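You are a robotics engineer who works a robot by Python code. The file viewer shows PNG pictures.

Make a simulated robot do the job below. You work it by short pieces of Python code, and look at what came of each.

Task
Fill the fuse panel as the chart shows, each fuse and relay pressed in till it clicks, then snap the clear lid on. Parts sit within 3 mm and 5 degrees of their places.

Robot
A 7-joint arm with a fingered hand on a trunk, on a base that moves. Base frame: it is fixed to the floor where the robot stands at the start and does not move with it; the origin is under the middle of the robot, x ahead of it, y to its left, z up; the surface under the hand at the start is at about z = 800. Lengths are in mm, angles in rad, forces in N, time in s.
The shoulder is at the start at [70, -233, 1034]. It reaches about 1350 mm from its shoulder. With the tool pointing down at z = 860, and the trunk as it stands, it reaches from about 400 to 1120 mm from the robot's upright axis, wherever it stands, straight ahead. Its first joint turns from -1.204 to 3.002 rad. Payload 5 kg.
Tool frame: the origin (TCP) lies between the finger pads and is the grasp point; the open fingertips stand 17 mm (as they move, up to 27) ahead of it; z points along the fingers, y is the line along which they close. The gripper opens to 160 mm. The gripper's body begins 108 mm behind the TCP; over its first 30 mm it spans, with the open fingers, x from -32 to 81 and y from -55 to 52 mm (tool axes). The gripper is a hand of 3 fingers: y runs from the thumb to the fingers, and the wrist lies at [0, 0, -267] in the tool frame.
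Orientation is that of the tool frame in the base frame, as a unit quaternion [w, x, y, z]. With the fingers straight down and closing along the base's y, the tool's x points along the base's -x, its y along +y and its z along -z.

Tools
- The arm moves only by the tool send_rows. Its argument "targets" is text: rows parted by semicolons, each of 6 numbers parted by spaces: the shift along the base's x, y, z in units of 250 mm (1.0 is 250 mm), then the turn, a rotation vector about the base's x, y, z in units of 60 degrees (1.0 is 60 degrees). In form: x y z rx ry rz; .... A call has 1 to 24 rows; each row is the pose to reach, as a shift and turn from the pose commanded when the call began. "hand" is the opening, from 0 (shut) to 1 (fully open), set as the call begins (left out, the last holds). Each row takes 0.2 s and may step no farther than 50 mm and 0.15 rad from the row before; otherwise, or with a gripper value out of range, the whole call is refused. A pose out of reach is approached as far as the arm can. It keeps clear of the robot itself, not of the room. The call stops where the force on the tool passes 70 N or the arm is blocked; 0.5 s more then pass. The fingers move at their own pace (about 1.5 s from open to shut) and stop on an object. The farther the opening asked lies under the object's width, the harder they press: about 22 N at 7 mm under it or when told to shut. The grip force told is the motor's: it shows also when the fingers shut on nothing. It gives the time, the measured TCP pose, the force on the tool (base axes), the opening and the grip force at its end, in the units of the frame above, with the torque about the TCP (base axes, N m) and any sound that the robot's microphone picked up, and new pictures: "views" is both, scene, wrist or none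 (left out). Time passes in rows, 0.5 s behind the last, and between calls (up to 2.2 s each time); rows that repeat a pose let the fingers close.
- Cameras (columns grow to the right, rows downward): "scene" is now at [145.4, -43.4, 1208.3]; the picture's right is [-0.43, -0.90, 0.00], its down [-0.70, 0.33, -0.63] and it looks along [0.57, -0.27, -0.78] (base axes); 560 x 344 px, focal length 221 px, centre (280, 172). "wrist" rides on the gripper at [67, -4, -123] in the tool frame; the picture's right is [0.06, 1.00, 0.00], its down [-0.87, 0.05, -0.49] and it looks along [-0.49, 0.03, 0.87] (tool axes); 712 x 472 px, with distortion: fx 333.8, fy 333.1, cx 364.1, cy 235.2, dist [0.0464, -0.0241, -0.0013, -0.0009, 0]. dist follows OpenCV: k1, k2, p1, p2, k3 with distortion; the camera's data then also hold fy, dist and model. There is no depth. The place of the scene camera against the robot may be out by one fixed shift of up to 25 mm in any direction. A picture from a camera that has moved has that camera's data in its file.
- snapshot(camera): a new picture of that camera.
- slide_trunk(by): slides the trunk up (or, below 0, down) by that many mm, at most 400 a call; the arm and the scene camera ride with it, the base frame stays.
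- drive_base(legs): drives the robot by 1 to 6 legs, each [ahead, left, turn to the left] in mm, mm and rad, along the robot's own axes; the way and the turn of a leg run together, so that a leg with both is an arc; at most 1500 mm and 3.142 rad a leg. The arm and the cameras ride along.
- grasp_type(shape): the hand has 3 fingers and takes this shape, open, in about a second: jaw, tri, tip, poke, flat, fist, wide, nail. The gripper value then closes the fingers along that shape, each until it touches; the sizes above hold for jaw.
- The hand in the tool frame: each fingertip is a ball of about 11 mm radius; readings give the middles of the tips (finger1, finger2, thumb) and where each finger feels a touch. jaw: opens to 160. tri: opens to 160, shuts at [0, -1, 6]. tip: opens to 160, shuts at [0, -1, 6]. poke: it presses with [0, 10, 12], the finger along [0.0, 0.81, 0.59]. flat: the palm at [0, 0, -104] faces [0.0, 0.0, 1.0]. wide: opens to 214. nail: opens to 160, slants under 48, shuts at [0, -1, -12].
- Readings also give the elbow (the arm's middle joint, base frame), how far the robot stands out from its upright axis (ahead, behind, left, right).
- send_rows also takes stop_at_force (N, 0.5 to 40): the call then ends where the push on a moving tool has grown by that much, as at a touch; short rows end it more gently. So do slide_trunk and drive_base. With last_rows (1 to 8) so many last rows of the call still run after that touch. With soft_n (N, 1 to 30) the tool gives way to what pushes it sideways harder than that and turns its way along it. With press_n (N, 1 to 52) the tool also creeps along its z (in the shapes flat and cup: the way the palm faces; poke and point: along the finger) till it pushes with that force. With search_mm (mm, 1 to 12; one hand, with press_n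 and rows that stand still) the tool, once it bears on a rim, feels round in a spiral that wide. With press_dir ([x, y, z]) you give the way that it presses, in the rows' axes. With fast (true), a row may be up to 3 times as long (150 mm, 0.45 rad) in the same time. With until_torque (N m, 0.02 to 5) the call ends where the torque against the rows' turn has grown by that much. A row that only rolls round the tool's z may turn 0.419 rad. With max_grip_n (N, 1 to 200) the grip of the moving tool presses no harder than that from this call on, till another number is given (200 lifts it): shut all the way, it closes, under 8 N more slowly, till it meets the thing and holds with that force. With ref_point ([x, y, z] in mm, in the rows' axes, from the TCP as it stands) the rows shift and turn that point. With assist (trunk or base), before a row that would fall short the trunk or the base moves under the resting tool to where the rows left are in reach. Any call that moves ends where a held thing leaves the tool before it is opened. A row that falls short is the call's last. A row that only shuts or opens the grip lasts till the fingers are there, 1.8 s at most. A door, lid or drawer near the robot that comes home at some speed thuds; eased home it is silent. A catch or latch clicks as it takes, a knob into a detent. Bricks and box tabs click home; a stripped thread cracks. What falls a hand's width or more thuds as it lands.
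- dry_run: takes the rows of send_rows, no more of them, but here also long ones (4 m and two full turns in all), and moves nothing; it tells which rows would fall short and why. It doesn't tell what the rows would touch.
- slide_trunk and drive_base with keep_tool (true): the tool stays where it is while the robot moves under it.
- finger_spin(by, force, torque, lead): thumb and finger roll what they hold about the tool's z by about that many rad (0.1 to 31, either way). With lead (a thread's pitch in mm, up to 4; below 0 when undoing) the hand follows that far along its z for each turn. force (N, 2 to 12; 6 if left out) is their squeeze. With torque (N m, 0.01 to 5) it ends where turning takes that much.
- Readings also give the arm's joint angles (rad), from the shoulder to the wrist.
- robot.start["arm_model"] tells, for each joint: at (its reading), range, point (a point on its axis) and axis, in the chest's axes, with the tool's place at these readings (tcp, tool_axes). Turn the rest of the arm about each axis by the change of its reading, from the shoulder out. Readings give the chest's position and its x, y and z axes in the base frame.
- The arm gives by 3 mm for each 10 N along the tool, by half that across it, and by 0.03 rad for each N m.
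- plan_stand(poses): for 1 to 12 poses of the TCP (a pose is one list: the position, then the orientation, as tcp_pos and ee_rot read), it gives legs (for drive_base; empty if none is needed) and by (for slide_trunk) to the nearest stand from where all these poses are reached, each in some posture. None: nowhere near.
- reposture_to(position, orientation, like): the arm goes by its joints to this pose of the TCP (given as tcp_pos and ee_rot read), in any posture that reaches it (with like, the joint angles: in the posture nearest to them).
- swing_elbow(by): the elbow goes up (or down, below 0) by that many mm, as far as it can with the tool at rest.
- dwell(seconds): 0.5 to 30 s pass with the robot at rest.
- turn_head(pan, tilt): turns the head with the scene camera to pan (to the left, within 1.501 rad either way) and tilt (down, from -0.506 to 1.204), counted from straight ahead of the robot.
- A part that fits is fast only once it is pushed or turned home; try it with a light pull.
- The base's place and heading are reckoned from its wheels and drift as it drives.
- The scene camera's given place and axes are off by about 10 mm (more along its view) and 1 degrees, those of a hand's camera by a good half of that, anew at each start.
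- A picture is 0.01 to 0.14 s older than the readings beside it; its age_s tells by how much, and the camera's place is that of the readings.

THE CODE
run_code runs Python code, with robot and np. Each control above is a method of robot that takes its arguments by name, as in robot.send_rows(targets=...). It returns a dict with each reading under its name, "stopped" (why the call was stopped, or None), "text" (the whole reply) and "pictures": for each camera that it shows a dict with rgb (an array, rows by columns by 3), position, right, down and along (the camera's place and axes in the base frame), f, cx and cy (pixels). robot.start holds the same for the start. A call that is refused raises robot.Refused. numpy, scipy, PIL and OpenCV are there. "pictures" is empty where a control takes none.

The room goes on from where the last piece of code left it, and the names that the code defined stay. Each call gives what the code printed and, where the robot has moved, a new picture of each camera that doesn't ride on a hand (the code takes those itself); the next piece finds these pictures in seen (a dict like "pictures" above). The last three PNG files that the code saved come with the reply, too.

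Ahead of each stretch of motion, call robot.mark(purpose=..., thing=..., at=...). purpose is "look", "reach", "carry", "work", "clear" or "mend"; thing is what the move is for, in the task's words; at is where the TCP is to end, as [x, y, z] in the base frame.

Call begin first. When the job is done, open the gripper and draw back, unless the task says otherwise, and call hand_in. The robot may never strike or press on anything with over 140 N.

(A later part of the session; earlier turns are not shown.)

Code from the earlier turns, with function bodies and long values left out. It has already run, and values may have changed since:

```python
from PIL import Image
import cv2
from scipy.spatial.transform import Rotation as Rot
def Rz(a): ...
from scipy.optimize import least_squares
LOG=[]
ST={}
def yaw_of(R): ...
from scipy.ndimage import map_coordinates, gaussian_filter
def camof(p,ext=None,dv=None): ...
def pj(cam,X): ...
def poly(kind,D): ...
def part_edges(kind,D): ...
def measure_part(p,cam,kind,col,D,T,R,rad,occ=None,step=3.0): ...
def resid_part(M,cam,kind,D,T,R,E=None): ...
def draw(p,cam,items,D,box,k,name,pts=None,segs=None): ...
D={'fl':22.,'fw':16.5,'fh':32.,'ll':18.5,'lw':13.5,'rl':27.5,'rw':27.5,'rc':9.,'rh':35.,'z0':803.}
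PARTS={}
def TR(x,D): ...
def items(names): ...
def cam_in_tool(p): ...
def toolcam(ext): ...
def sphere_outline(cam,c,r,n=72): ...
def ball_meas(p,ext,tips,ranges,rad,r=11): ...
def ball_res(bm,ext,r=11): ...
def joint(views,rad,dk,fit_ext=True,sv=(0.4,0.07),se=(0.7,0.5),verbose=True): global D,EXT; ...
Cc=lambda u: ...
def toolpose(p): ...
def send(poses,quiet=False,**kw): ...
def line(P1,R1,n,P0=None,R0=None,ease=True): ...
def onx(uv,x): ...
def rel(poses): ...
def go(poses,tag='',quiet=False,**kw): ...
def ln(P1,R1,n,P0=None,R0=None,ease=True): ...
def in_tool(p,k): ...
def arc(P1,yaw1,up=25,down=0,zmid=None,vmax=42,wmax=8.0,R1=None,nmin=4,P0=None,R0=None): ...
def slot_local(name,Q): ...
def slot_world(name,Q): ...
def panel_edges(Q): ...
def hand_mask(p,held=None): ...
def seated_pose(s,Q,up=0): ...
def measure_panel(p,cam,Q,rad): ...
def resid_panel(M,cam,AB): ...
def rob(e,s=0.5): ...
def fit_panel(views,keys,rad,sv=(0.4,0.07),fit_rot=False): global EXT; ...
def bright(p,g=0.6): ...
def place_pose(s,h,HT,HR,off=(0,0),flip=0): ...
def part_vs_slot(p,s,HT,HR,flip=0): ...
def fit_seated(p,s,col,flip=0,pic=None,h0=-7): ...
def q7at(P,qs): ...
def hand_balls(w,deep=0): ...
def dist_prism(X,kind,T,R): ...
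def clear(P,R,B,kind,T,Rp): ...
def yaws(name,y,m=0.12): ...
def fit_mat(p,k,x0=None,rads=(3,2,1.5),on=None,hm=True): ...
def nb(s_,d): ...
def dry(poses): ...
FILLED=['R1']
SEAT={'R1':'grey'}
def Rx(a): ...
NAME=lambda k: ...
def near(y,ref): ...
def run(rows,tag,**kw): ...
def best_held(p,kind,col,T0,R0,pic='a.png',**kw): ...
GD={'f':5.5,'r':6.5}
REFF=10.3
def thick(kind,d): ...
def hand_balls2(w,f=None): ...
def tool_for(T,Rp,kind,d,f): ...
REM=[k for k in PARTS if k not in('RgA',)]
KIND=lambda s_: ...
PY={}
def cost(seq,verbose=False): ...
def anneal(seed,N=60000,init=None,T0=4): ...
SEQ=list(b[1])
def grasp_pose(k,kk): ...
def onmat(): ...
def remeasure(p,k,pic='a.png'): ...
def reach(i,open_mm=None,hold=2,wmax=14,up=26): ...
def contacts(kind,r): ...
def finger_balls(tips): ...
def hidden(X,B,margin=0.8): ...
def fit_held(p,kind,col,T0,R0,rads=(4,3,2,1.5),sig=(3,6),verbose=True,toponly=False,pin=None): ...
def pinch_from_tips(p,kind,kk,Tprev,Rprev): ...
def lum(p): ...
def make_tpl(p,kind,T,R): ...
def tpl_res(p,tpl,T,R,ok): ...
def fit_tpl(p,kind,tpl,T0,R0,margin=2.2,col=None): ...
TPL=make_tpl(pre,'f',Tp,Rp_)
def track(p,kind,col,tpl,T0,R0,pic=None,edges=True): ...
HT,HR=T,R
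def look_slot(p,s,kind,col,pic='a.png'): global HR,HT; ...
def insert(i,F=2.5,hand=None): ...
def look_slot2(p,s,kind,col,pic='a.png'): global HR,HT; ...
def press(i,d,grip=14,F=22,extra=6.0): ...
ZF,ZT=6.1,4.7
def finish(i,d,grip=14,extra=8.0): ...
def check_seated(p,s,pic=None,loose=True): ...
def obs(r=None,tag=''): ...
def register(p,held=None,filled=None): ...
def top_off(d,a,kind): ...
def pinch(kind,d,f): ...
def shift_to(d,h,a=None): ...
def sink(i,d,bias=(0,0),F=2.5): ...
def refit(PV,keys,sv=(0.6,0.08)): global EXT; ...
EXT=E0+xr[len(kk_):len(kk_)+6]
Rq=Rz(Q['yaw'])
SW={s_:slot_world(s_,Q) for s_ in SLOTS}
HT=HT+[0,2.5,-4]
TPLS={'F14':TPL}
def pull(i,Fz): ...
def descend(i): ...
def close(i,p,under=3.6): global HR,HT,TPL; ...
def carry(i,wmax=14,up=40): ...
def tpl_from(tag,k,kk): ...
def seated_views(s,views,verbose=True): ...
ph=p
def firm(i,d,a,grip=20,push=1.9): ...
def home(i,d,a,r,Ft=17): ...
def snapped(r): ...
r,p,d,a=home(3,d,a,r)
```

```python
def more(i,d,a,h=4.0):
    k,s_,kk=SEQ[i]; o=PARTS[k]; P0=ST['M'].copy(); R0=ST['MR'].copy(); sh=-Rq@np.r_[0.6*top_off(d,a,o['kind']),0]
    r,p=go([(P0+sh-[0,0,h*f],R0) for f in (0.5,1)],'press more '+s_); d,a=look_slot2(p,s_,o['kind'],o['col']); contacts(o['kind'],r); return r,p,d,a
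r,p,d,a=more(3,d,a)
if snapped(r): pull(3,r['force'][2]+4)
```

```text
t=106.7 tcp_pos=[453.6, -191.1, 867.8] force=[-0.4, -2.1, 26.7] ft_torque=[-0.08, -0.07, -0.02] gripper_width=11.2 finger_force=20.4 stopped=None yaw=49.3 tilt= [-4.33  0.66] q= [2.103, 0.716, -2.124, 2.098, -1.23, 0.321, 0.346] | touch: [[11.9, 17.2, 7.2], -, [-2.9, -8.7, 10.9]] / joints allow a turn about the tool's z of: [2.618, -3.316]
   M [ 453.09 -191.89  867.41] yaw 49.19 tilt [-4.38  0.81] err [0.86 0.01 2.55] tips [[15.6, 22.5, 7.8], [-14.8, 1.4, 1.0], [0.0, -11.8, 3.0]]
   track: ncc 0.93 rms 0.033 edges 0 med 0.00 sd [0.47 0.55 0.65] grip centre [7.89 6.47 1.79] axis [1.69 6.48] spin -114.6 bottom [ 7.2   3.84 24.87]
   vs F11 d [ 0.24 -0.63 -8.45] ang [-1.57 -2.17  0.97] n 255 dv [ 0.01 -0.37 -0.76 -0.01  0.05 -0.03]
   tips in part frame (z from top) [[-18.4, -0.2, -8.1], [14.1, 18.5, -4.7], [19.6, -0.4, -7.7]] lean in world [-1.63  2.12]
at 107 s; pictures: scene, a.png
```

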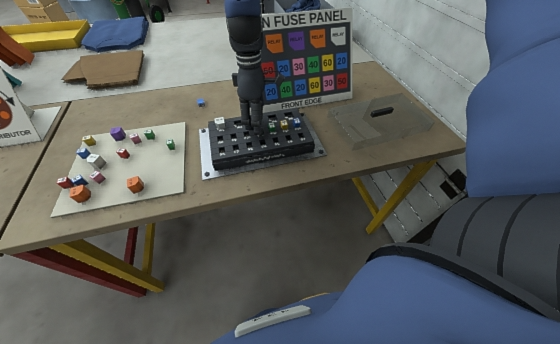

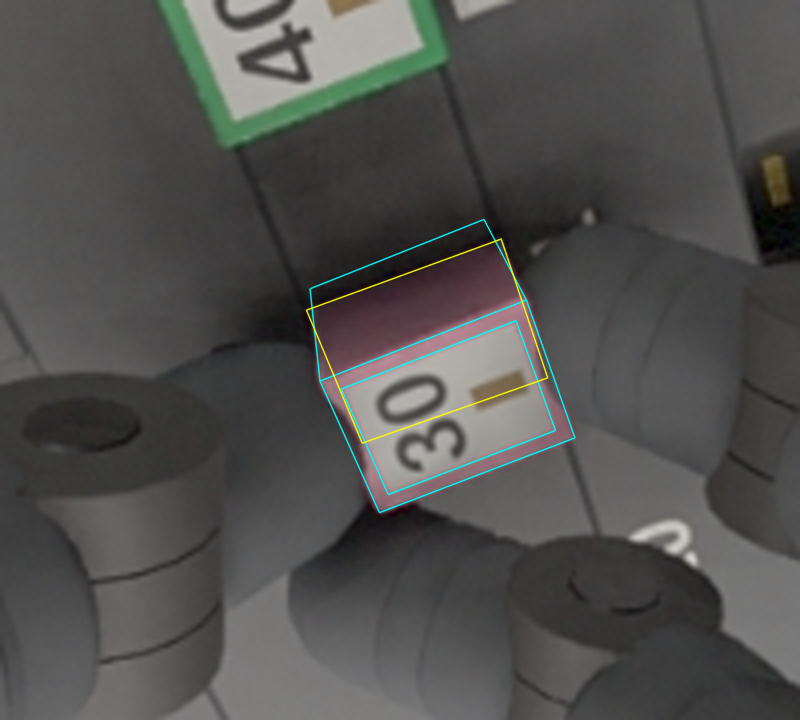

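```python
def regrip(i,r,want=3.2):
    global HT
    k,s_,kk=SEQ[i]; o=PARTS[k]; kind=o['kind']; w=pinch(kind,*kk)[2]; h=poly(kind,D)[1]
    robot.mark(purpose='mend',thing='%s in %s (pinch it higher)'%(NAME(k),s_),at=(ST['M']+[0,0,5]).tolist())
    P0=ST['M'].copy(); R0=ST['MR'].copy(); top=HT+HR@[0,0,h]; Fz=max(r['force'][2],0)
    up=(5.4-want-top[2])+Fz*0.3+1.2; sh=R0[:,1]*(top[1]-0.3-Fz*0.09); sh[2]=0
    r,p=go([(P0+sh*a_+[0,0,up*b_],R0) for a_,b_ in ((0,0.35),(0.4,0.6),(0.8,0.8),(1,1))],'loosen '+s_,hand=(w+7)/160)
    HT=HT+[0,0.3-top[1],5.4-want-top[2]]; d,a=look_slot2(p,s_,kind,o['col'],None); contacts(kind,r)
    top=HT+HR@[0,0,h]; dz=5.4-want-top[2]; dz=0 if abs(dz)<0.6 else dz+(1.0 if dz>0 else -0.6); print('   dz',dz)
    P1=ST['M']+[0,0,dz]; R0=ST['MR'].copy(); sh=R0[:,1]*(top[1]-3.6)-Rq@np.r_[0.7*top_off(d,a,kind),0]; sh[2]=0
    r,p=go([(P1,R0)]*3+[(P1+sh*f,R0) for f in (0.3,0.7,1)],'regrip '+s_,hand=0.0,max_grip_n=20); HT=HT+[0,3.0-top[1],dz]; d,a=look_slot2(p,s_,kind,o['col']); contacts(kind,r); print('   top off',top_off(d,a,kind))
    return r,p,d,a
r,p,d,a=regrip(3,r)
```

```text
t=108.0 tcp_pos=[450.6, -188.8, 870.1] force=[0.3, -0.8, -0.6] ft_torque=[0.02, -0.03, -0.01] gripper_width=21.3 finger_force=0.1 stopped=None yaw=49.3 tilt= [-4.68  0.87] q= [2.108, 0.716, -2.115, 2.11, -1.237, 0.332, 0.356] | touch: [-, -, [4.5, -9.0, 4.4]] / joints allow a turn about the tool's z of: [2.618, -3.316]
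   M [ 449.94 -188.91  870.9 ] yaw 49.30 tilt [-4.7   0.94] err [  0.51   0.69 -10.82] tips [[14.9, 25.2, 6.7], [-15.3, 7.7, 2.1], [-0.3, -18.4, 2.7]]
   track: ncc 0.97 rms 0.029 edges 0 med 0.00 sd [0.36 0.6  0.6 ] grip centre [7.67 1.31 5.78] axis [2.86 7.46] spin -113.7 bottom [ 6.51 -1.72 28.79]
   vs F11 d [ 0.56 -0.33 -8.71] ang [-0.83 -3.19  0.17] n 256 dv [ 0.65 -0.33 -1.32 -0.    0.06 -0.03]
   tips in part frame (z from top) [[-24.7, 3.0, -1.6], [3.9, 23.6, -0.9], [21.5, -0.6, -4.1]] lean in world [-2.81  1.73]
   dz 0
t=110.5 tcp_pos=[451.8, -189.6, 871.1] force=[-2.4, 1.8, 1.2] ft_torque=[0.06, 0.08, -0.07] gripper_width=9.5 finger_force=19.5 stopped=None yaw=49.3 tilt= [-4.84  0.93] q= [2.107, 0.717, -2.115, 2.103, -1.239, 0.335, 0.349] | touch: [[11.7, 13.7, 6.1], -, [2.5, -6.8, 3.8]] / joints allow a turn about the tool's z of: [2.618, -3.316]
   M [ 451.05 -189.54  871.69] yaw 49.23 tilt [-4.86  1.03] err [ 0.26  1.03 -0.28] tips [[14.0, 20.3, 7.5], [-14.4, -1.3, 1.8], [0.0, -15.8, 3.7]]
   track: ncc 0.90 rms 0.027 edges 0 med 0.00 sd [0.51 0.67 0.77] grip centre [7.5  2.5  5.34] axis [2.98 4.62] spin -114.3 bottom [ 6.29  0.63 28.47]
   vs F11 d [ 0.22 -0.29 -8.47] ang [ 0.4  -0.45  0.75] n 257 dv [-0.17 -1.23 -0.7   0.03  0.05 -0.04]
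   tips in part frame (z from top) [[-19.0, 1.4, -4.6], [12.8, 18.4, -2.1], [19.8, -0.7, -4.4]] lean in world [-0.55 -0.26]
   top off [ 0.   -0.48]
at 110 s; pictures: scene, a.png
```

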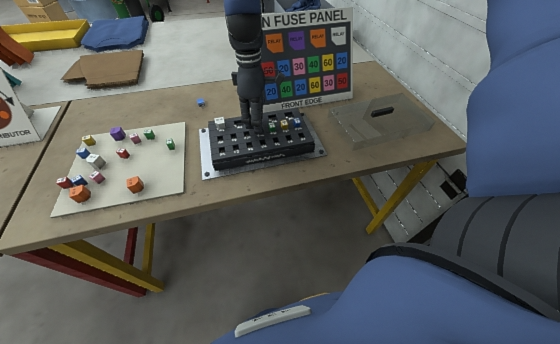

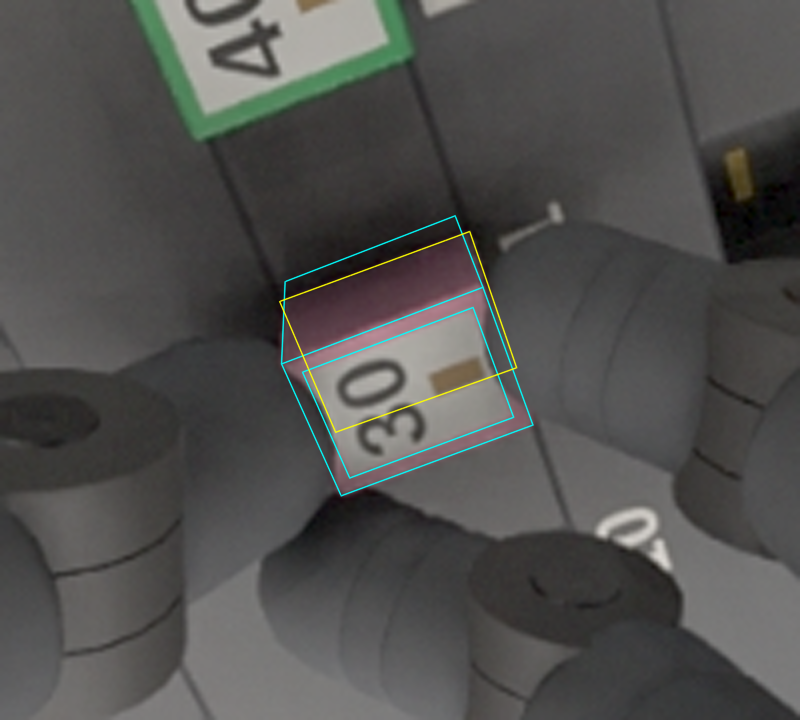

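```python
robot.mark(purpose='work',thing='pink 30 A fuse into F11',at=(ST['M']-[0,0,2]).tolist())
r,p,d,a=home(3,d,a,r)
if snapped(r): pull(3,r['force'][2])
```

```text
t=111.3 tcp_pos=[451.6, -190.5, 868.5] force=[-1.8, 1.1, 16.8] ft_torque=[-0.08, 0.12, -0.07] gripper_width=9.8 finger_force=19.7 stopped=None yaw=49.3 tilt= [-4.84  0.93] q= [2.1, 0.716, -2.115, 2.1, -1.237, 0.328, 0.347] | touch: [[12.0, 13.2, 6.1], -, [0.2, -9.4, 5.3]] / joints allow a turn about the tool's z of: [2.618, -3.316] / heard: snap
   M [ 450.73 -190.68  868.6 ] yaw 49.34 tilt [-4.83  0.9 ] err [0.68 0.02 6.12] tips [[14.0, 20.3, 7.5], [-15.3, -2.9, 1.6], [-0.3, -14.8, 2.7]]
   track: ncc 0.93 rms 0.027 edges 0 med 0.00 sd [0.62 0.74 0.93] grip centre [6.96 2.88 5.2 ] axis [4.28 4.61] spin -114.9 bottom [ 5.23  1.01 28.3 ]
   vs F11 d [  0.46   0.92 -11.32] ang [ 1.53 -1.03  1.34] n 260 dv [ 0.22 -0.17 -0.18 -0.    0.03  0.05]
   tips in part frame (z from top) [[-18.9, 0.9, -4.6], [14.9, 17.8, -2.7], [19.3, -0.8, -3.7]] lean in world [-1.42 -1.17]
   top off [-0.04  0.18]
t=112.0 tcp_pos=[451.9, -190.7, 869.9] force=[-0.3, 3.0, -5.5] ft_torque=[0.09, 0.03, -0.03] gripper_width=9.4 finger_force=20.3 stopped=None yaw=49.3 tilt= [-4.94  0.88] q= [2.115, 0.716, -2.124, 2.105, -1.234, 0.339, 0.349] | touch: [[11.8, 13.1, 6.3], -, [2.7, -6.7, 3.6]] / joints allow a turn about the tool's z of: [2.618, -3.316]
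   M [ 451.44 -191.42  870.75] yaw 49.29 tilt [-4.84  1.03] err [ 1.08 -0.73 -9.55] tips [[14.0, 20.3, 7.5], [-15.3, -2.9, 1.6], [-0.5, -15.5, 2.7]]
   track: ncc 0.87 rms 0.029 edges 0 med 0.00 sd [0.52 0.71 0.79] grip centre [7.4  2.6  5.72] axis [3.46 4.61] spin -114.8 bottom [ 5.99  0.73 28.84]
   vs F11 d [  0.31  -0.25 -10.04] ang [ 0.85 -0.61  1.26] n 256 dv [ 0.98 -0.4   0.09  0.05  0.07  0.01]
SEATED F11 lean [ 0.85 -0.61  1.26] top off [ 0.02 -0.66]
at 112 s; pictures: scene, a.png
```

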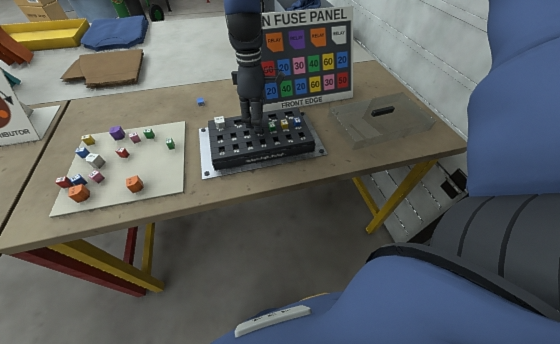

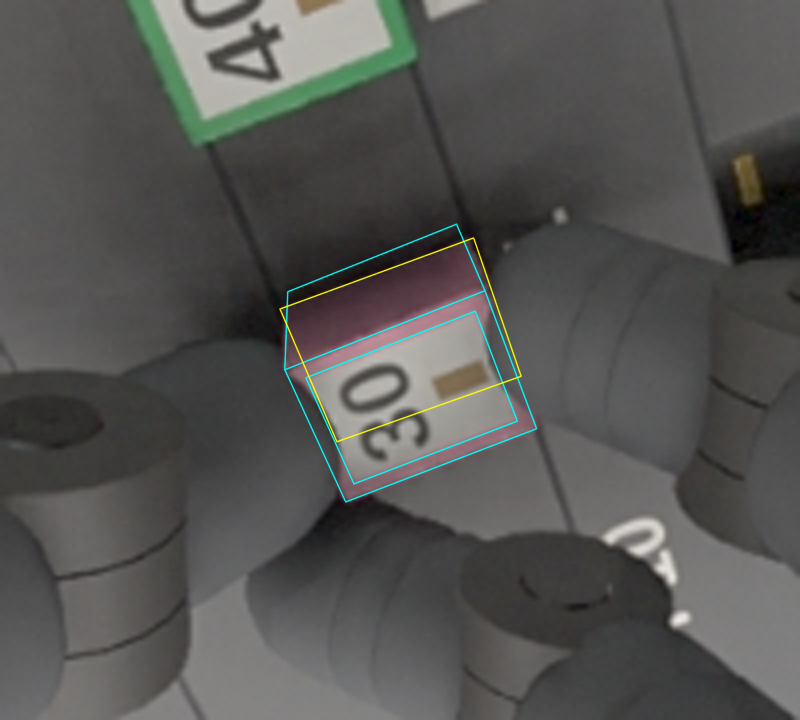

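```python
GD.update(f=3.6,r=5.5)
def pinch(kind,d,f):
    L=thick(kind,d)+2*REFF; dy=np.sqrt(L*L-225-(ZF-ZT)**2)
    n=np.array([15*f,dy,ZF-ZT])/L; C=np.array([7.5*f,0.2,(ZF+ZT)/2])
    up=np.array([0,0,-1.]); up-=n*(n@up); up/=np.linalg.norm(up)
    R=np.stack([np.cross(n,up),n,up],1)@Rz(-d); h=poly(kind,D)[1]
    g=np.array([0,0,h-GD[kind]])
    if kind=='r': g+=[2.3,0,0] if d%180==0 else [0,-2.3,0]
    return C-R@g,R,dy-23
r,p=reach(4,hold=3,wmax=15)
r,p=descend(4)
r,p=close(4,p)
```

```text
reach Rp 17 rows, step 43 mm 0.24 rad
t=117.7 tcp_pos=[705.4, 185.2, 880.6] force=[-0.2, 0.6, 0.0] ft_torque=[-0.01, -0.04, 0.0] gripper_width=35.0 finger_force=0.1 stopped=None yaw=-177.0 tilt= [-0.65 -1.39] q= [2.065, -0.134, -2.25, 1.285, -1.0, 0.67, -1.864] | joints allow a turn about the tool's z of: [5.061, -1.396]
   M [704.7  184.53 881.48] yaw -177.01 tilt [-0.7  -1.43] err [0.51 1.38 5.25] tips [[14.5, 27.6, 5.2], [-14.9, 26.9, 6.1], [-0.3, -29.8, 5.0]]
   part Rp was [694.45 182.97  75.05] now [696.1  184.48  73.69] n 134 med 0.11
t=119.4 tcp_pos=[704.6, 184.0, 838.9] force=[-0.1, -0.6, 0.6] ft_torque=[0.01, -0.04, -0.01] gripper_width=35.0 finger_force=0.0 stopped=None yaw=-177.0 tilt= [-0.77 -1.28] q= [1.993, -0.124, -2.22, 1.271, -1.035, 0.599, -1.888] | joints allow a turn about the tool's z of: [5.061, -1.396]
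   M [704.58 182.83 839.81] yaw -176.99 tilt [-0.77 -1.42] err [-1.28 -1.77 -3.77] tips [[14.5, 27.6, 5.2], [-14.9, 26.9, 6.1], [-0.3, -29.8, 5.0]]
   part Rp was [696.1  184.48  73.69] now [695.11 183.96  73.85] n 169 med 0.29
   held: sd [0.16 0.06 0.28 0.23 0.2  0.25] n 172 med 0.14 grip centre [-9.32 -1.66  2.02] axis [-0.31  1.51] spin -70.8
   part off by [ 0.36 -1.14 -3.38] turned [-0.07 -0.23  1.06]
t=120.5 tcp_pos=[706.7, 186.5, 845.4] force=[-0.1, -0.5, 0.6] ft_torque=[0.0, -0.01, -0.01] gripper_width=24.0 finger_force=7.6 stopped=None yaw=-177.0 tilt= [-0.77 -1.28] q= [1.998, -0.126, -2.218, 1.269, -1.038, 0.606, -1.89] | mean force: [0.25, -0.09, 0.05] / touch: [-, [-11.4, 13.3, 5.7], [-4.2, -11.7, 3.6]] / joints allow a turn about the tool's z of: [5.061, -1.396]
   M [705.23 185.18 845.72] yaw -177.04 tilt [-0.77 -1.44] err [0.28 1.08 1.35] tips [[15.1, 17.0, 4.8], [-15.0, 21.6, 6.0], [0.1, -22.1, 4.6]]
   track: ncc 0.93 rms 0.018 edges 101 med 0.07 sd [0.24 0.22 0.17] grip centre [-9.67 -0.56  6.88] axis [-2.17  3.04] spin -68.6 bottom [-8.67 -1.96 33.27]
   tips in part frame (z from top) [[-7.2, -29.5, -3.4], [-22.5, -3.1, -3.2], [23.7, -1.3, -4.7]] lean in world [-1.24 -1.7 ]
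at 120 s; pictures: scene, a.png
```

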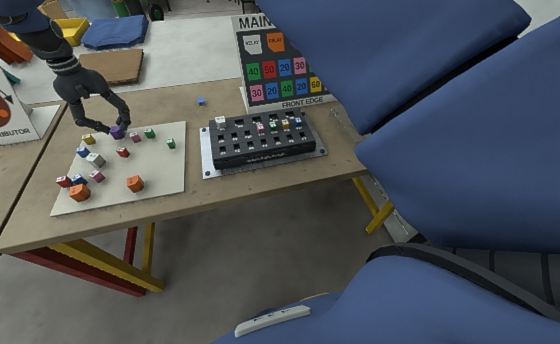

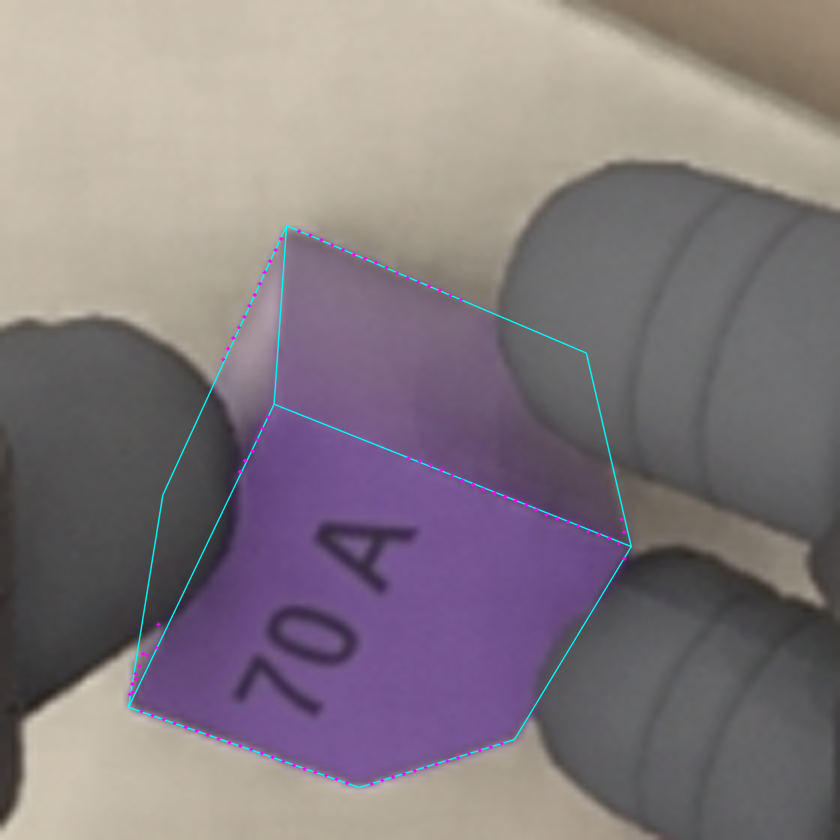

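```python
def settle(p,tag):
    "a fresh picture, once the arm has come to rest"
    q=dict(robot.snapshot(camera='wrist')['pictures']['wrist']); M,MR=toolpose(q); dM=M-p['raw'][0]
    if np.abs(dM).max()<0.05: return p
    print('   settled by',dM)
    q.update(tag=tag,tips=p['tips'],gw=p['gw'],P=M,Rq=p['Rq'],raw=(M,M),M=M,MR=MR); ST['M'],ST['MR']=M,MR; LOG.append(q); return q
def run(rows,tag,**kw):
    P=[ST['M']]+[a for a,b in rows]; R=[ST['MR']]+[b for a,b in rows]
    ms=max(np.linalg.norm(a-b) for a,b in zip(P[1:],P[:-1])); mr=max(np.linalg.norm(Rot.from_matrix(a@b.T).as_rotvec()) for a,b in zip(R[1:],R[:-1]))
    if ms>49.5 or mr>0.148: kw['fast']=True; rows=rows+rows[-1:]
    print(tag,len(rows),'rows, step %.0f mm %.2f rad'%(ms,mr))
    r,p=go(rows,tag,**kw); p=settle(p,tag+' rest'); ST['yaw']=near(yaw_of(ST['MR']),ST['yaw_next']); return r,p
r,p,d,a=carry(4)
for s_ in FILLED: seated_views(s_,[p])
```

```text
carry Rp 16 rows, step 44 mm 0.20 rad
t=124.2 tcp_pos=[496.6, -220.4, 892.2] force=[-0.1, 0.7, -0.3] ft_torque=[-0.02, -0.03, 0.0] gripper_width=21.8 finger_force=7.8 stopped=None yaw=94.5 tilt= [-3.48  1.97] q= [2.117, 0.74, -2.107, 1.998, -1.271, 0.36, -0.562] | touch: [-, [-12.2, 13.5, 6.3], [-4.3, -12.7, 4.9]] / joints allow a turn about the tool's z of: [3.491, -2.443]
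   M [ 495.27 -220.91  892.97] yaw 94.59 tilt [-3.32  2.08] err [-1.73 -0.31  0.37] tips [[14.6, 15.7, 4.0], [-15.0, 21.6, 6.0], [0.1, -22.1, 4.6]]
   track: ncc 0.89 rms 0.018 edges 79 med 0.35 sd [0.81 0.65 0.71] grip centre [-10.6   -0.51   8.91] axis [-1.23  1.36] spin -68.6 bottom [-10.04  -1.14  35.34]
   vs R3 d [-3.34  0.02  5.93] ang [0.37 2.09 0.26] n 335 dv [ 0.31 -0.1  -0.05 -0.   -0.    0.06]
   tips in part frame (z from top) [[-5.8, -29.4, -0.7], [-22.1, -4.0, -2.0], [24.1, -2.1, -1.9]] lean in world [ 1.89 -0.96]
   R1: top offset [-1.69  2.12] depth -10.2 ang [-2.43 -3.09  0.78] lean 3.9 sd [0.84 0.37 0.61] views 1 rms 0.048
   F13: top offset [-0.85  0.88] depth -9.7 ang [-2.64 -0.28 -0.24] lean 2.7 sd [0.4  0.56 0.46] views 1 rms 0.038
at 124 s; pictures: scene, a.png
```

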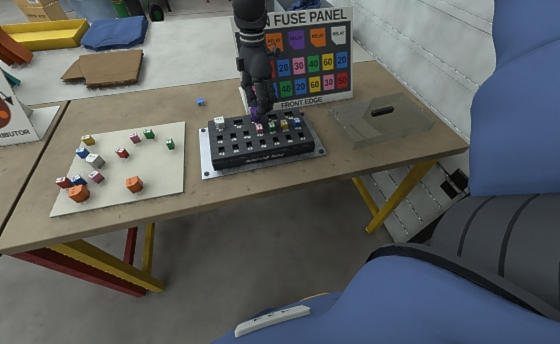

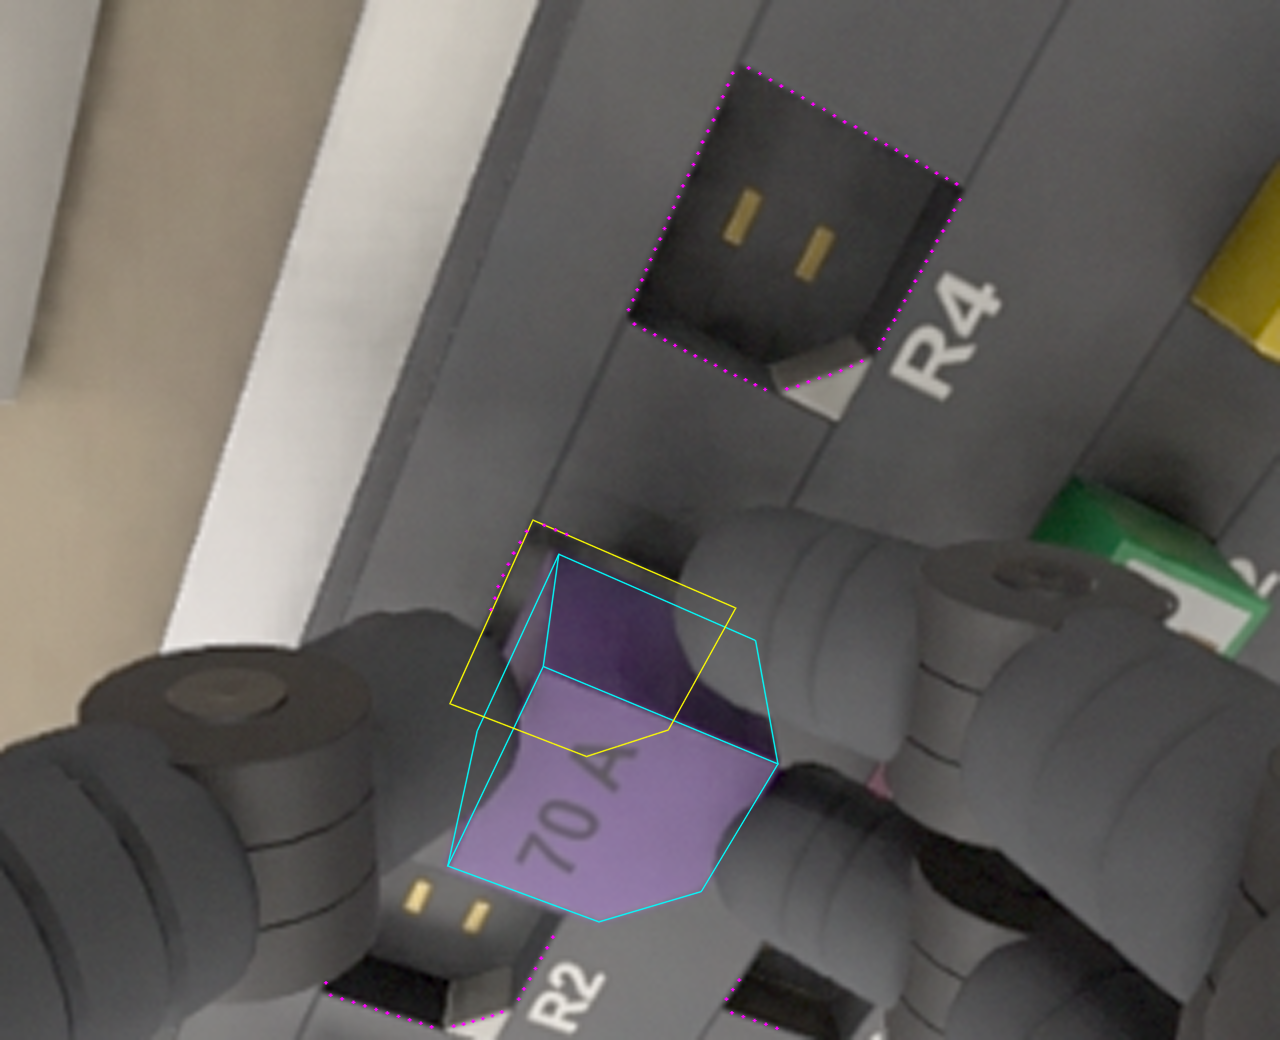

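```python
qg=[q for q in LOG if q['tag']=='grip Rp'][0]
Tg,Rg=track(qg,'r','purple',TPL,HT,HR); T1,R1=track(p,'r','purple',TPL,Tg,Rg,edges=False)
A_=draw(bright(qg,0.7),toolcam(EXT),[('r',Tg,Rg)],D,(300,165,410,280),7,None); B_=draw(bright(p,0.7),toolcam(EXT),[('r',Tg,Rg)],D,(300,165,410,280),7,None)
Image.fromarray(np.hstack([A_,B_])).save('a.png')
print(part_vs_slot(p,'R3',Tg,Rg)[:2],part_vs_slot(p,'R3',T1,R1)[:2])
```

```text
track: ncc 0.97 rms 0.018 edges 101 med 0.08 sd [0.24 0.22 0.17] grip centre [-9.69 -0.56  6.91] axis [-2.16  3.04] spin -68.6 bottom [-8.69 -1.97 33.3 ]
   track: ncc 0.89 rms 0.018 edges 0 med 0.00 sd [1.03 1.05 0.82] grip centre [-10.26  -0.52   8.47] axis [-1.84  1.65] spin -68.6 bottom [-9.41 -1.28 34.9 ]
(array([-1.94, -0.96,  7.87]), array([0.12, 0.18, 0.23])) (array([-2.95, -0.51,  6.35]), array([-0.09,  1.61,  0.21]))
at 124 s; pictures: a.png
```

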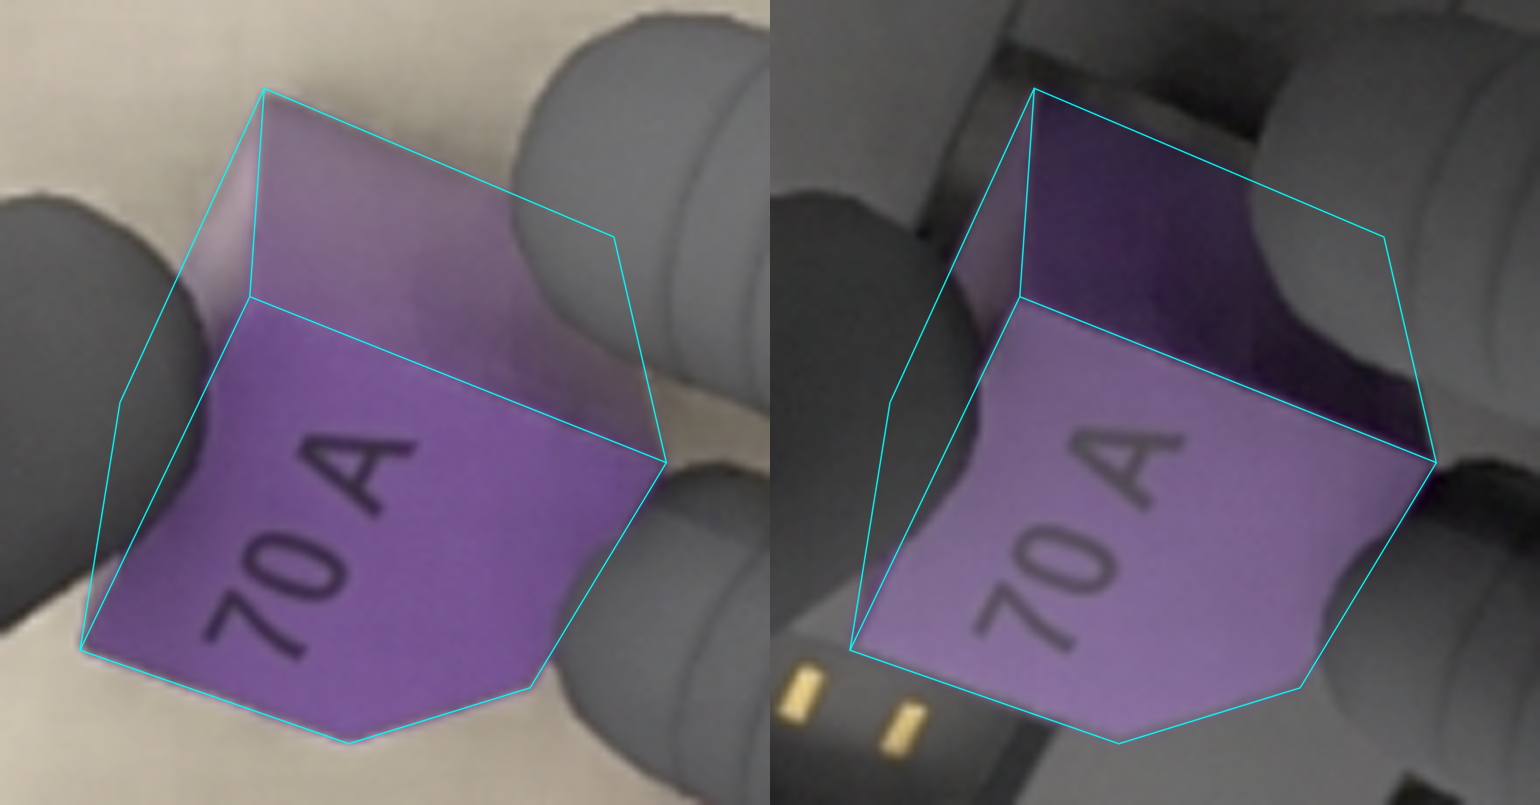

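```python
def track(p,kind,col,tpl,T0,R0,pic=None,edges=True,sig=None):
    "coarse search, label match, then a joint fit with the visible edges"
    FB=finger_balls(p['tips']); tc=toolcam(EXT); best=[]; h=poly(kind,D)[1]; cen=np.array([0,0,h]); c0=T0+R0@cen
    sub=(tpl[0][::5],tpl[1][::5]); L=lum(p); inn=(np.abs(sub[0][:,0])<8.5)&(np.abs(sub[0][:,1])<(5.5 if kind=='f' else 10))
    for a in (-9,-4.5,0,4.5,9):
        R=Rz(a)@R0; base=((sub[0]-cen)@R.T+c0)[inn]
        for dx in np.arange(-5,5.1,0.5):
            for dy in np.arange(-5,5.1,0.5):
                uv=pj(tc,base+[dx,dy,0]); c=map_coordinates(L,[uv[:,1],uv[:,0]],order=1)
                best.append((np.corrcoef(c,sub[1][inn])[0,1],a,dx,dy))
    sc_,a,dx,dy=max(best); sig=np.array(sig if sig is not None else ([1.5,3,1.5,4,4,6] if kind=='f' else [0.8,3,0.9,2,2,4]))
    E=part_edges(kind,D); lab=np.array([e[2]=='l' for e in E]); EA=np.array([e[0] for e in E]); EB=np.array([e[1] for e in E]); top=np.array(['t' in e[3] for e in E])
    def pose(x):
        R=Rot.from_rotvec(np.radians(x[3:6])).as_matrix()@R0; return c0+x[:3]-R@cen,R
    x=np.array([dx,dy,0,0,0,a],float); M=np.zeros((0,6))
    for it,rad in enumerate((0,0,2.0,1.5)):
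        T,R=pose(x); ok=~hidden(tpl[0]@R.T+T,FB,2.6)
        if rad and (edges or kind=='r'):
            if kind=='r' and col!='grey':   # the top face's outline is sharper in brightness than in colour
                Mt=measure_part(p,tc,kind,'grey',D,T,R,rad,None,2.0); Mt=Mt[top[Mt[:,0].astype(int)]]
                Mc=measure_part(p,tc,kind,col,D,T,R,rad,None,2.0); M=np.r_[Mt,Mc[~top[Mc[:,0].astype(int)]]] if len(Mt)>40 else Mc
            else: M=measure_part(p,tc,kind,col,D,T,R,rad,None,2.0)
            i=M[:,0].astype(int); X=EA[i]+(EB[i]-EA[i])*M[:,1:2]
            M=M[~hidden(X@R.T+T,FB,2.2)&~lab[i]&(edges|(X[:,2]>13))]
        def f(x):
            T,R=pose(x); return np.r_[rob(tpl_res(p,tpl,T,R,ok),0.05)*0.7,rob(resid_part(M,tc,kind,D,T,R,(EA,EB))) if len(M) else [],x/sig]
        s=least_squares(f,x,x_scale=[0.1,0.1,0.3,0.5,0.5,0.3]); x=s.x
    T,R=pose(x); e=tpl_res(p,tpl,T,R,ok); sd=np.sqrt(np.diag(np.linalg.inv(s.jac.T@s.jac))); em=np.median(np.abs(resid_part(M,tc,kind,D,T,R))) if len(M) else 0
    ST['fit']=(sc_,float(e.std()),float(em))
    print('   track: ncc %.2f rms %.3f edges %d med %.2f'%(sc_,e.std(),len(M),em),'sd',sd[[2,3,4]],'grip centre',T+R@[0,0,h-GD[kind]],'axis',np.degrees(R[:2,2]),'spin %.1f'%np.degrees(np.arctan2(R[1,0],R[0,0])),'bottom',T)
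    if pic: draw(bright(p,0.7),tc,[(kind,T,R)],D,(290,140,430,280),6,pic,M[:,4:6])
    return T,R
HT,HR=track(p,'r','purple',TPL,Tg,Rg,'b.png'); d,a,_,_=part_vs_slot(p,'R3',HT,HR); print(d,a)
```

```text
track: ncc 0.89 rms 0.019 edges 77 med 0.39 sd [0.55 0.59 0.52] grip centre [-9.97 -0.49  8.02] axis [-2.23  1.57] spin -68.7 bottom [-8.94 -1.21 34.44]
[-2.81 -0.98  6.79] [-0.48  1.53  0.3 ]
at 124 s; pictures: b.png
```

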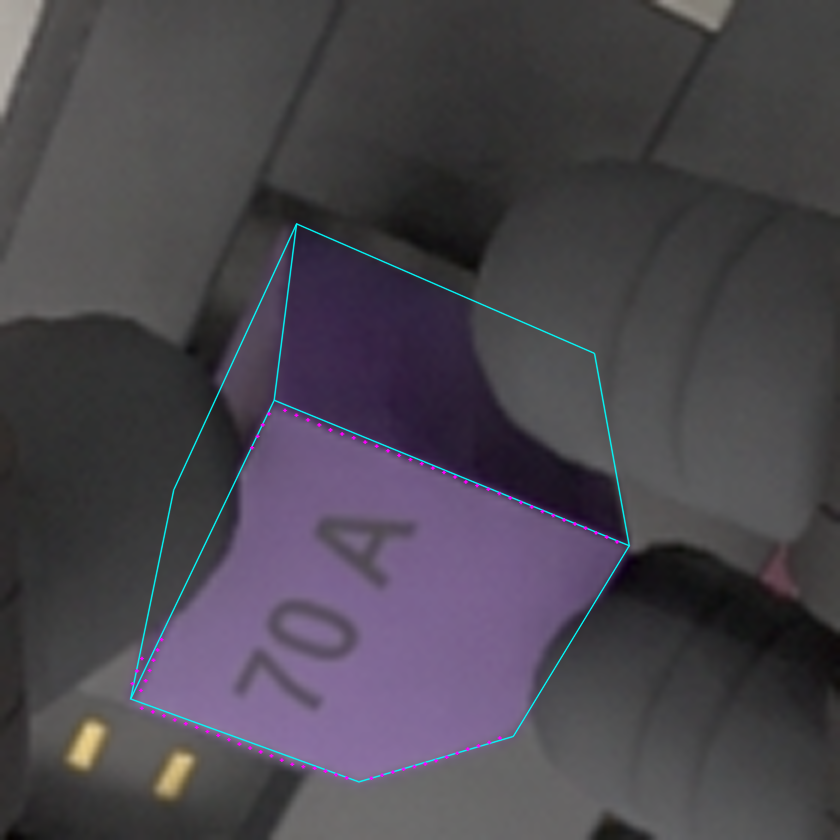

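```python
src=open('vis.py').read()
src=src.replace("else: img,sg,th,rd=chan(p,col),-1,5,rad","else: img,sg,th,rd=chan(p,col),-1,2.0,rad").replace("        else: continue\n","        elif 't' not in fs and 'b' not in fs: img,sg,th,rd=chan(p,'lum'),0,3,min(rad,2.0)\n        else: continue\n")
i0=src.index('def measure_part'); i1=src.index('def resid_part'); exec(src[i0:i1])
HT,HR=track(p,'r','purple',TPL,Tg,Rg,'b.png'); d,a,_,_=part_vs_slot(p,'R3',HT,HR); print(d,a)
```

```text
track: ncc 0.89 rms 0.019 edges 114 med 0.35 sd [0.29 0.26 0.22] grip centre [-9.94 -0.61  8.08] axis [-2.63  2.75] spin -68.5 bottom [-8.73 -1.88 34.46]
[-2.12 -0.93  6.72] [-0.42  0.28  0.08]
at 124 s; pictures: b.png
```

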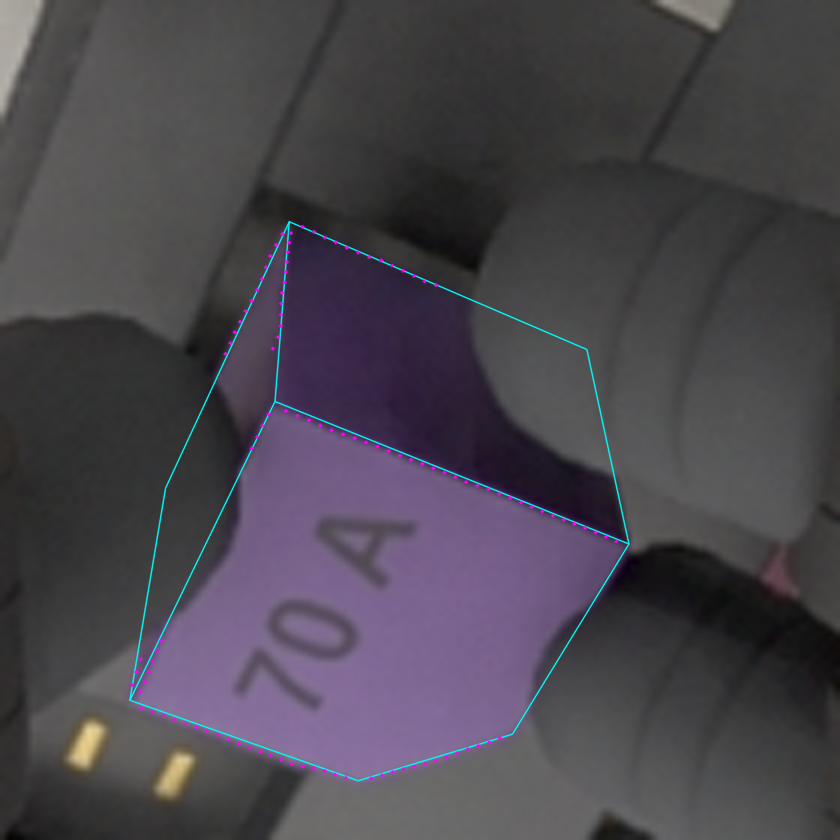

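```python
def sink(i,d,bias=(0,0),F=2.5):
    k,s_,kk=SEQ[i]; o=PARTS[k]; P,R=shift_to(d-[bias[0],bias[1],0],0); h0=d[2]
    robot.mark(purpose='work',thing='%s into %s'%(NAME(k),s_),at=(P-[0,0,10]).tolist())
    hs=[max(h0-2.5,min(h0,3.0)),min(h0,3.0)*0.5,-2.0,-5.5]
    r,p=go([(P+[0,0,h],R) for h in hs],'in '+s_,stop_at_force=F); d,a=look_slot2(p,s_,o['kind'],o['col']); contacts(o['kind'],r); print('   top off',top_off(d,a,o['kind'])); return r,p,d,a
r,p,d,a=sink(4,d)
```

```text
t=125.7 tcp_pos=[499.6, -219.0, 883.8] force=[-0.1, 0.6, -1.8] ft_torque=[-0.01, 0.05, 0.0] gripper_width=21.8 finger_force=7.8 stopped=stopped in row 4: the force on the tool changed by as much as was asked; the commanded pose now lies on the row's line, as far along as the tool got yaw=94.5 tilt= [-3.48  1.97] q= [2.101, 0.737, -2.107, 1.99, -1.265, 0.347, -0.564] | touch: [-, [-11.7, 14.0, 6.6], [-4.2, -13.2, 4.9]] / joints allow a turn about the tool's z of: [3.491, -2.443] / stopped in row 4: the force on the tool changed by as much as was asked; the commanded pose now lies on the row's line, as far along as the tool got
   M [ 499.08 -219.98  884.18] yaw 94.54 tilt [-3.38  2.01] err [1.8  0.81 3.42] tips [[14.6, 15.7, 4.0], [-15.0, 21.6, 6.0], [0.1, -22.1, 4.6]]
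   track: ncc 0.87 rms 0.018 edges 79 med 0.28 sd [0.56 0.55 0.51] grip centre [-10.31  -0.59   8.56] axis [-1.94  0.05] spin -68.6 bottom [-9.41 -0.61 34.99]
   vs R3 d [-0.59  0.78 -3.06] ang [-0.79  3.03  0.25] n 334 dv [ 0.95 -0.73  0.32 -0.05 -0.05 -0.03]
   tips in part frame (z from top) [[-6.0, -29.3, -1.8], [-22.3, -3.8, -2.8], [23.9, -1.9, -1.9]] lean in world [ 3.13 -0.13]
   top off [1.1  1.22]
at 126 s; pictures: scene, a.png
```

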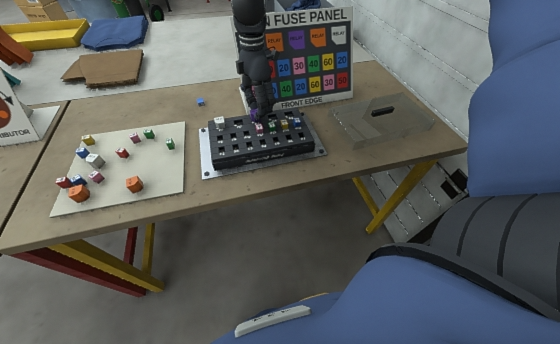

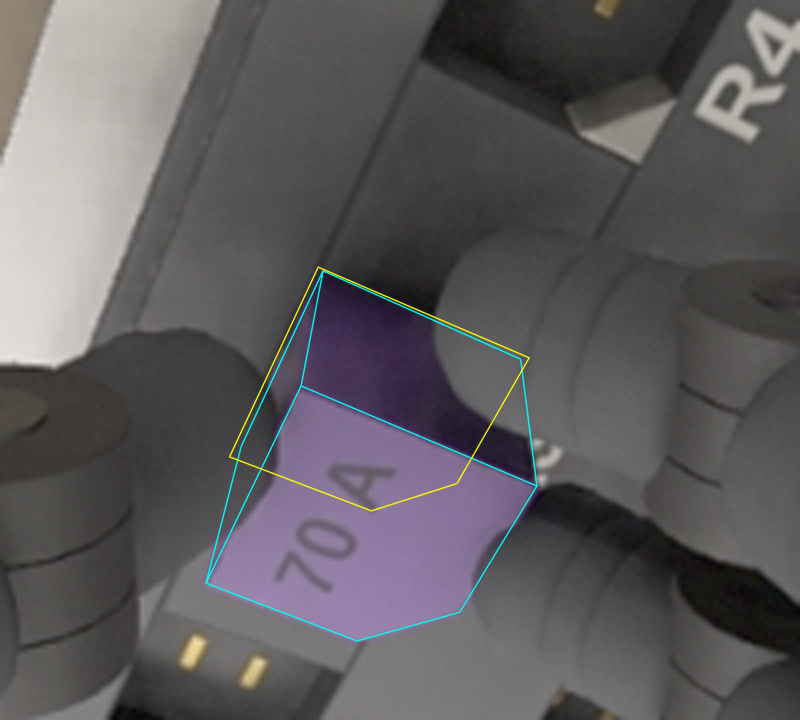

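```python
import inspect
r,p,d,a=firm(4,d,a)
```

```text
t=126.9 tcp_pos=[500.2, -220.3, 880.1] force=[-1.4, 1.2, 4.8] ft_torque=[0.07, 0.02, 0.0] gripper_width=16.6 finger_force=19.7 stopped=None yaw=94.5 tilt= [-3.41  2.22] q= [2.094, 0.738, -2.108, 1.988, -1.262, 0.344, -0.569] | touch: [-, [-12.5, 15.9, 6.0], [-3.3, -10.4, 3.8]] / joints allow a turn about the tool's z of: [3.491, -2.443]
   M [ 499.06 -221.27  880.02] yaw 94.70 tilt [-3.4   2.13] err [0.36 0.1  1.63] tips [[15.5, 6.2, 1.1], [-15.4, 23.0, 6.6], [-0.1, -18.2, 3.9]]
   track: ncc 0.77 rms 0.011 edges 38 med 0.14 sd [0.59 0.73 0.61] grip centre [-10.2    1.85   7.68] axis [0.37 3.6 ] spin -67.8 bottom [-10.37   0.19  34.07]
   vs R3 d [-0.58  0.92 -5.31] ang [ 2.8   0.63 -0.56] n 335 dv [ 0.2   0.03 -0.29 -0.06 -0.12  0.05]
   tips in part frame (z from top) [[6.0, -25.2, 1.5], [-21.5, -3.1, -3.1], [22.6, -1.7, -2.9]] lean in world [-0.23 -2.86]
   top off [-0.23 -0.64]
at 127 s; pictures: scene, a.png
```

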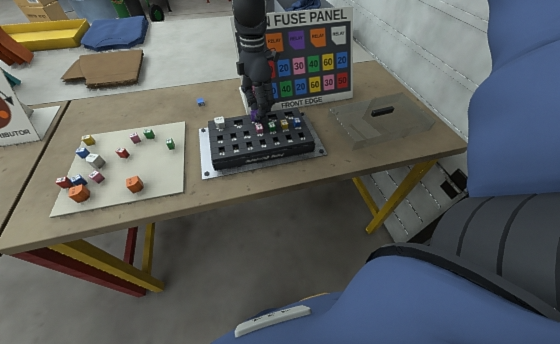

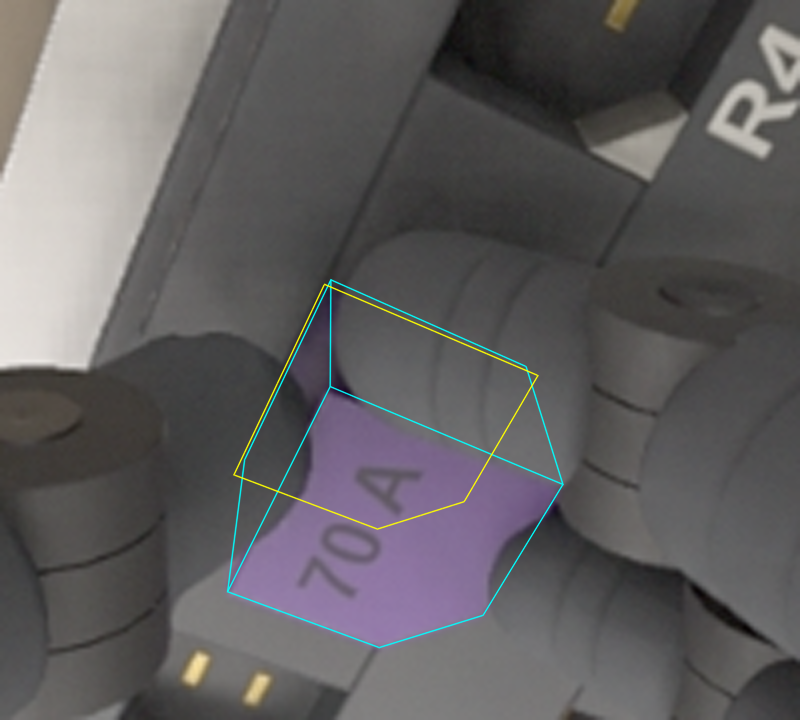

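```python
r,p,d,a=home(4,d,a,r,Ft=18)
print(r.get('heard'))
if snapped(r): pull(4,r['force'][2])
```

```text
t=127.9 tcp_pos=[500.6, -220.1, 873.1] force=[-0.3, 2.8, 14.1] ft_torque=[0.15, 0.09, 0.05] gripper_width=17.7 finger_force=19.9 stopped=None yaw=94.5 tilt= [-3.41  2.22] q= [2.082, 0.74, -2.108, 1.983, -1.255, 0.335, -0.572] | touch: [-, [-11.8, 17.4, 6.0], [-3.0, -9.0, 3.8]] / joints allow a turn about the tool's z of: [3.491, -2.443] / heard: snap
   M [ 499.88 -220.63  873.69] yaw 94.61 tilt [-3.39  2.26] err [0.62 0.49 4.42] tips [[14.3, 5.0, 1.5], [-15.6, 23.6, 6.3], [0.3, -18.1, 2.5]]
   track: ncc 0.80 rms 0.012 edges 39 med 0.23 sd [0.6  0.72 0.6 ] grip centre [-10.51   2.45   6.97] axis [-0.35  3.61] spin -67.7 bottom [-10.35   0.79  33.36]
   vs R3 d [ -0.46   1.34 -11.11] ang [ 2.26  0.37 -0.62] n 338 dv [ 0.12 -0.29 -0.22 -0.05 -0.06 -0.07]
   tips in part frame (z from top) [[7.4, -23.8, -0.0], [-21.4, -3.3, -3.5], [23.3, -2.1, -2.4]] lean in world [-0.32 -2.26]
   top off [-0.25  0.08]
snap
t=128.7 tcp_pos=[500.7, -221.4, 875.0] force=[-1.2, 2.1, -6.0] ft_torque=[0.0, 0.01, 0.0] gripper_width=16.2 finger_force=19.5 stopped=None yaw=94.5 tilt= [-3.48  1.97] q= [2.087, 0.74, -2.105, 1.988, -1.264, 0.339, -0.569] | touch: [-, [-12.4, 15.7, 7.1], [-2.8, -10.3, 5.0]] / joints allow a turn about the tool's z of: [3.491, -2.443]
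   M [ 500.35 -222.26  875.8 ] yaw 94.61 tilt [-3.51  2.17] err [ 0.41 -1.4  -8.91] tips [[14.3, 5.0, 1.5], [-14.4, 22.5, 7.7], [0.6, -19.1, 4.2]]
   track: ncc 0.77 rms 0.012 edges 42 med 0.23 sd [0.59 0.72 0.63] grip centre [-9.82  1.54  7.58] axis [0.59 3.46] spin -68.1 bottom [-10.1   -0.06  33.98]
   vs R3 d [-0.1   0.25 -9.56] ang [ 2.91  0.96 -0.32] n 344 dv [ 1.2   0.6   0.2  -0.01 -0.06  0.  ]
SEATED R3 lean [ 2.91  0.96 -0.32] top off [ 0.44 -1.38]
at 129 s; pictures: scene, a.png
```

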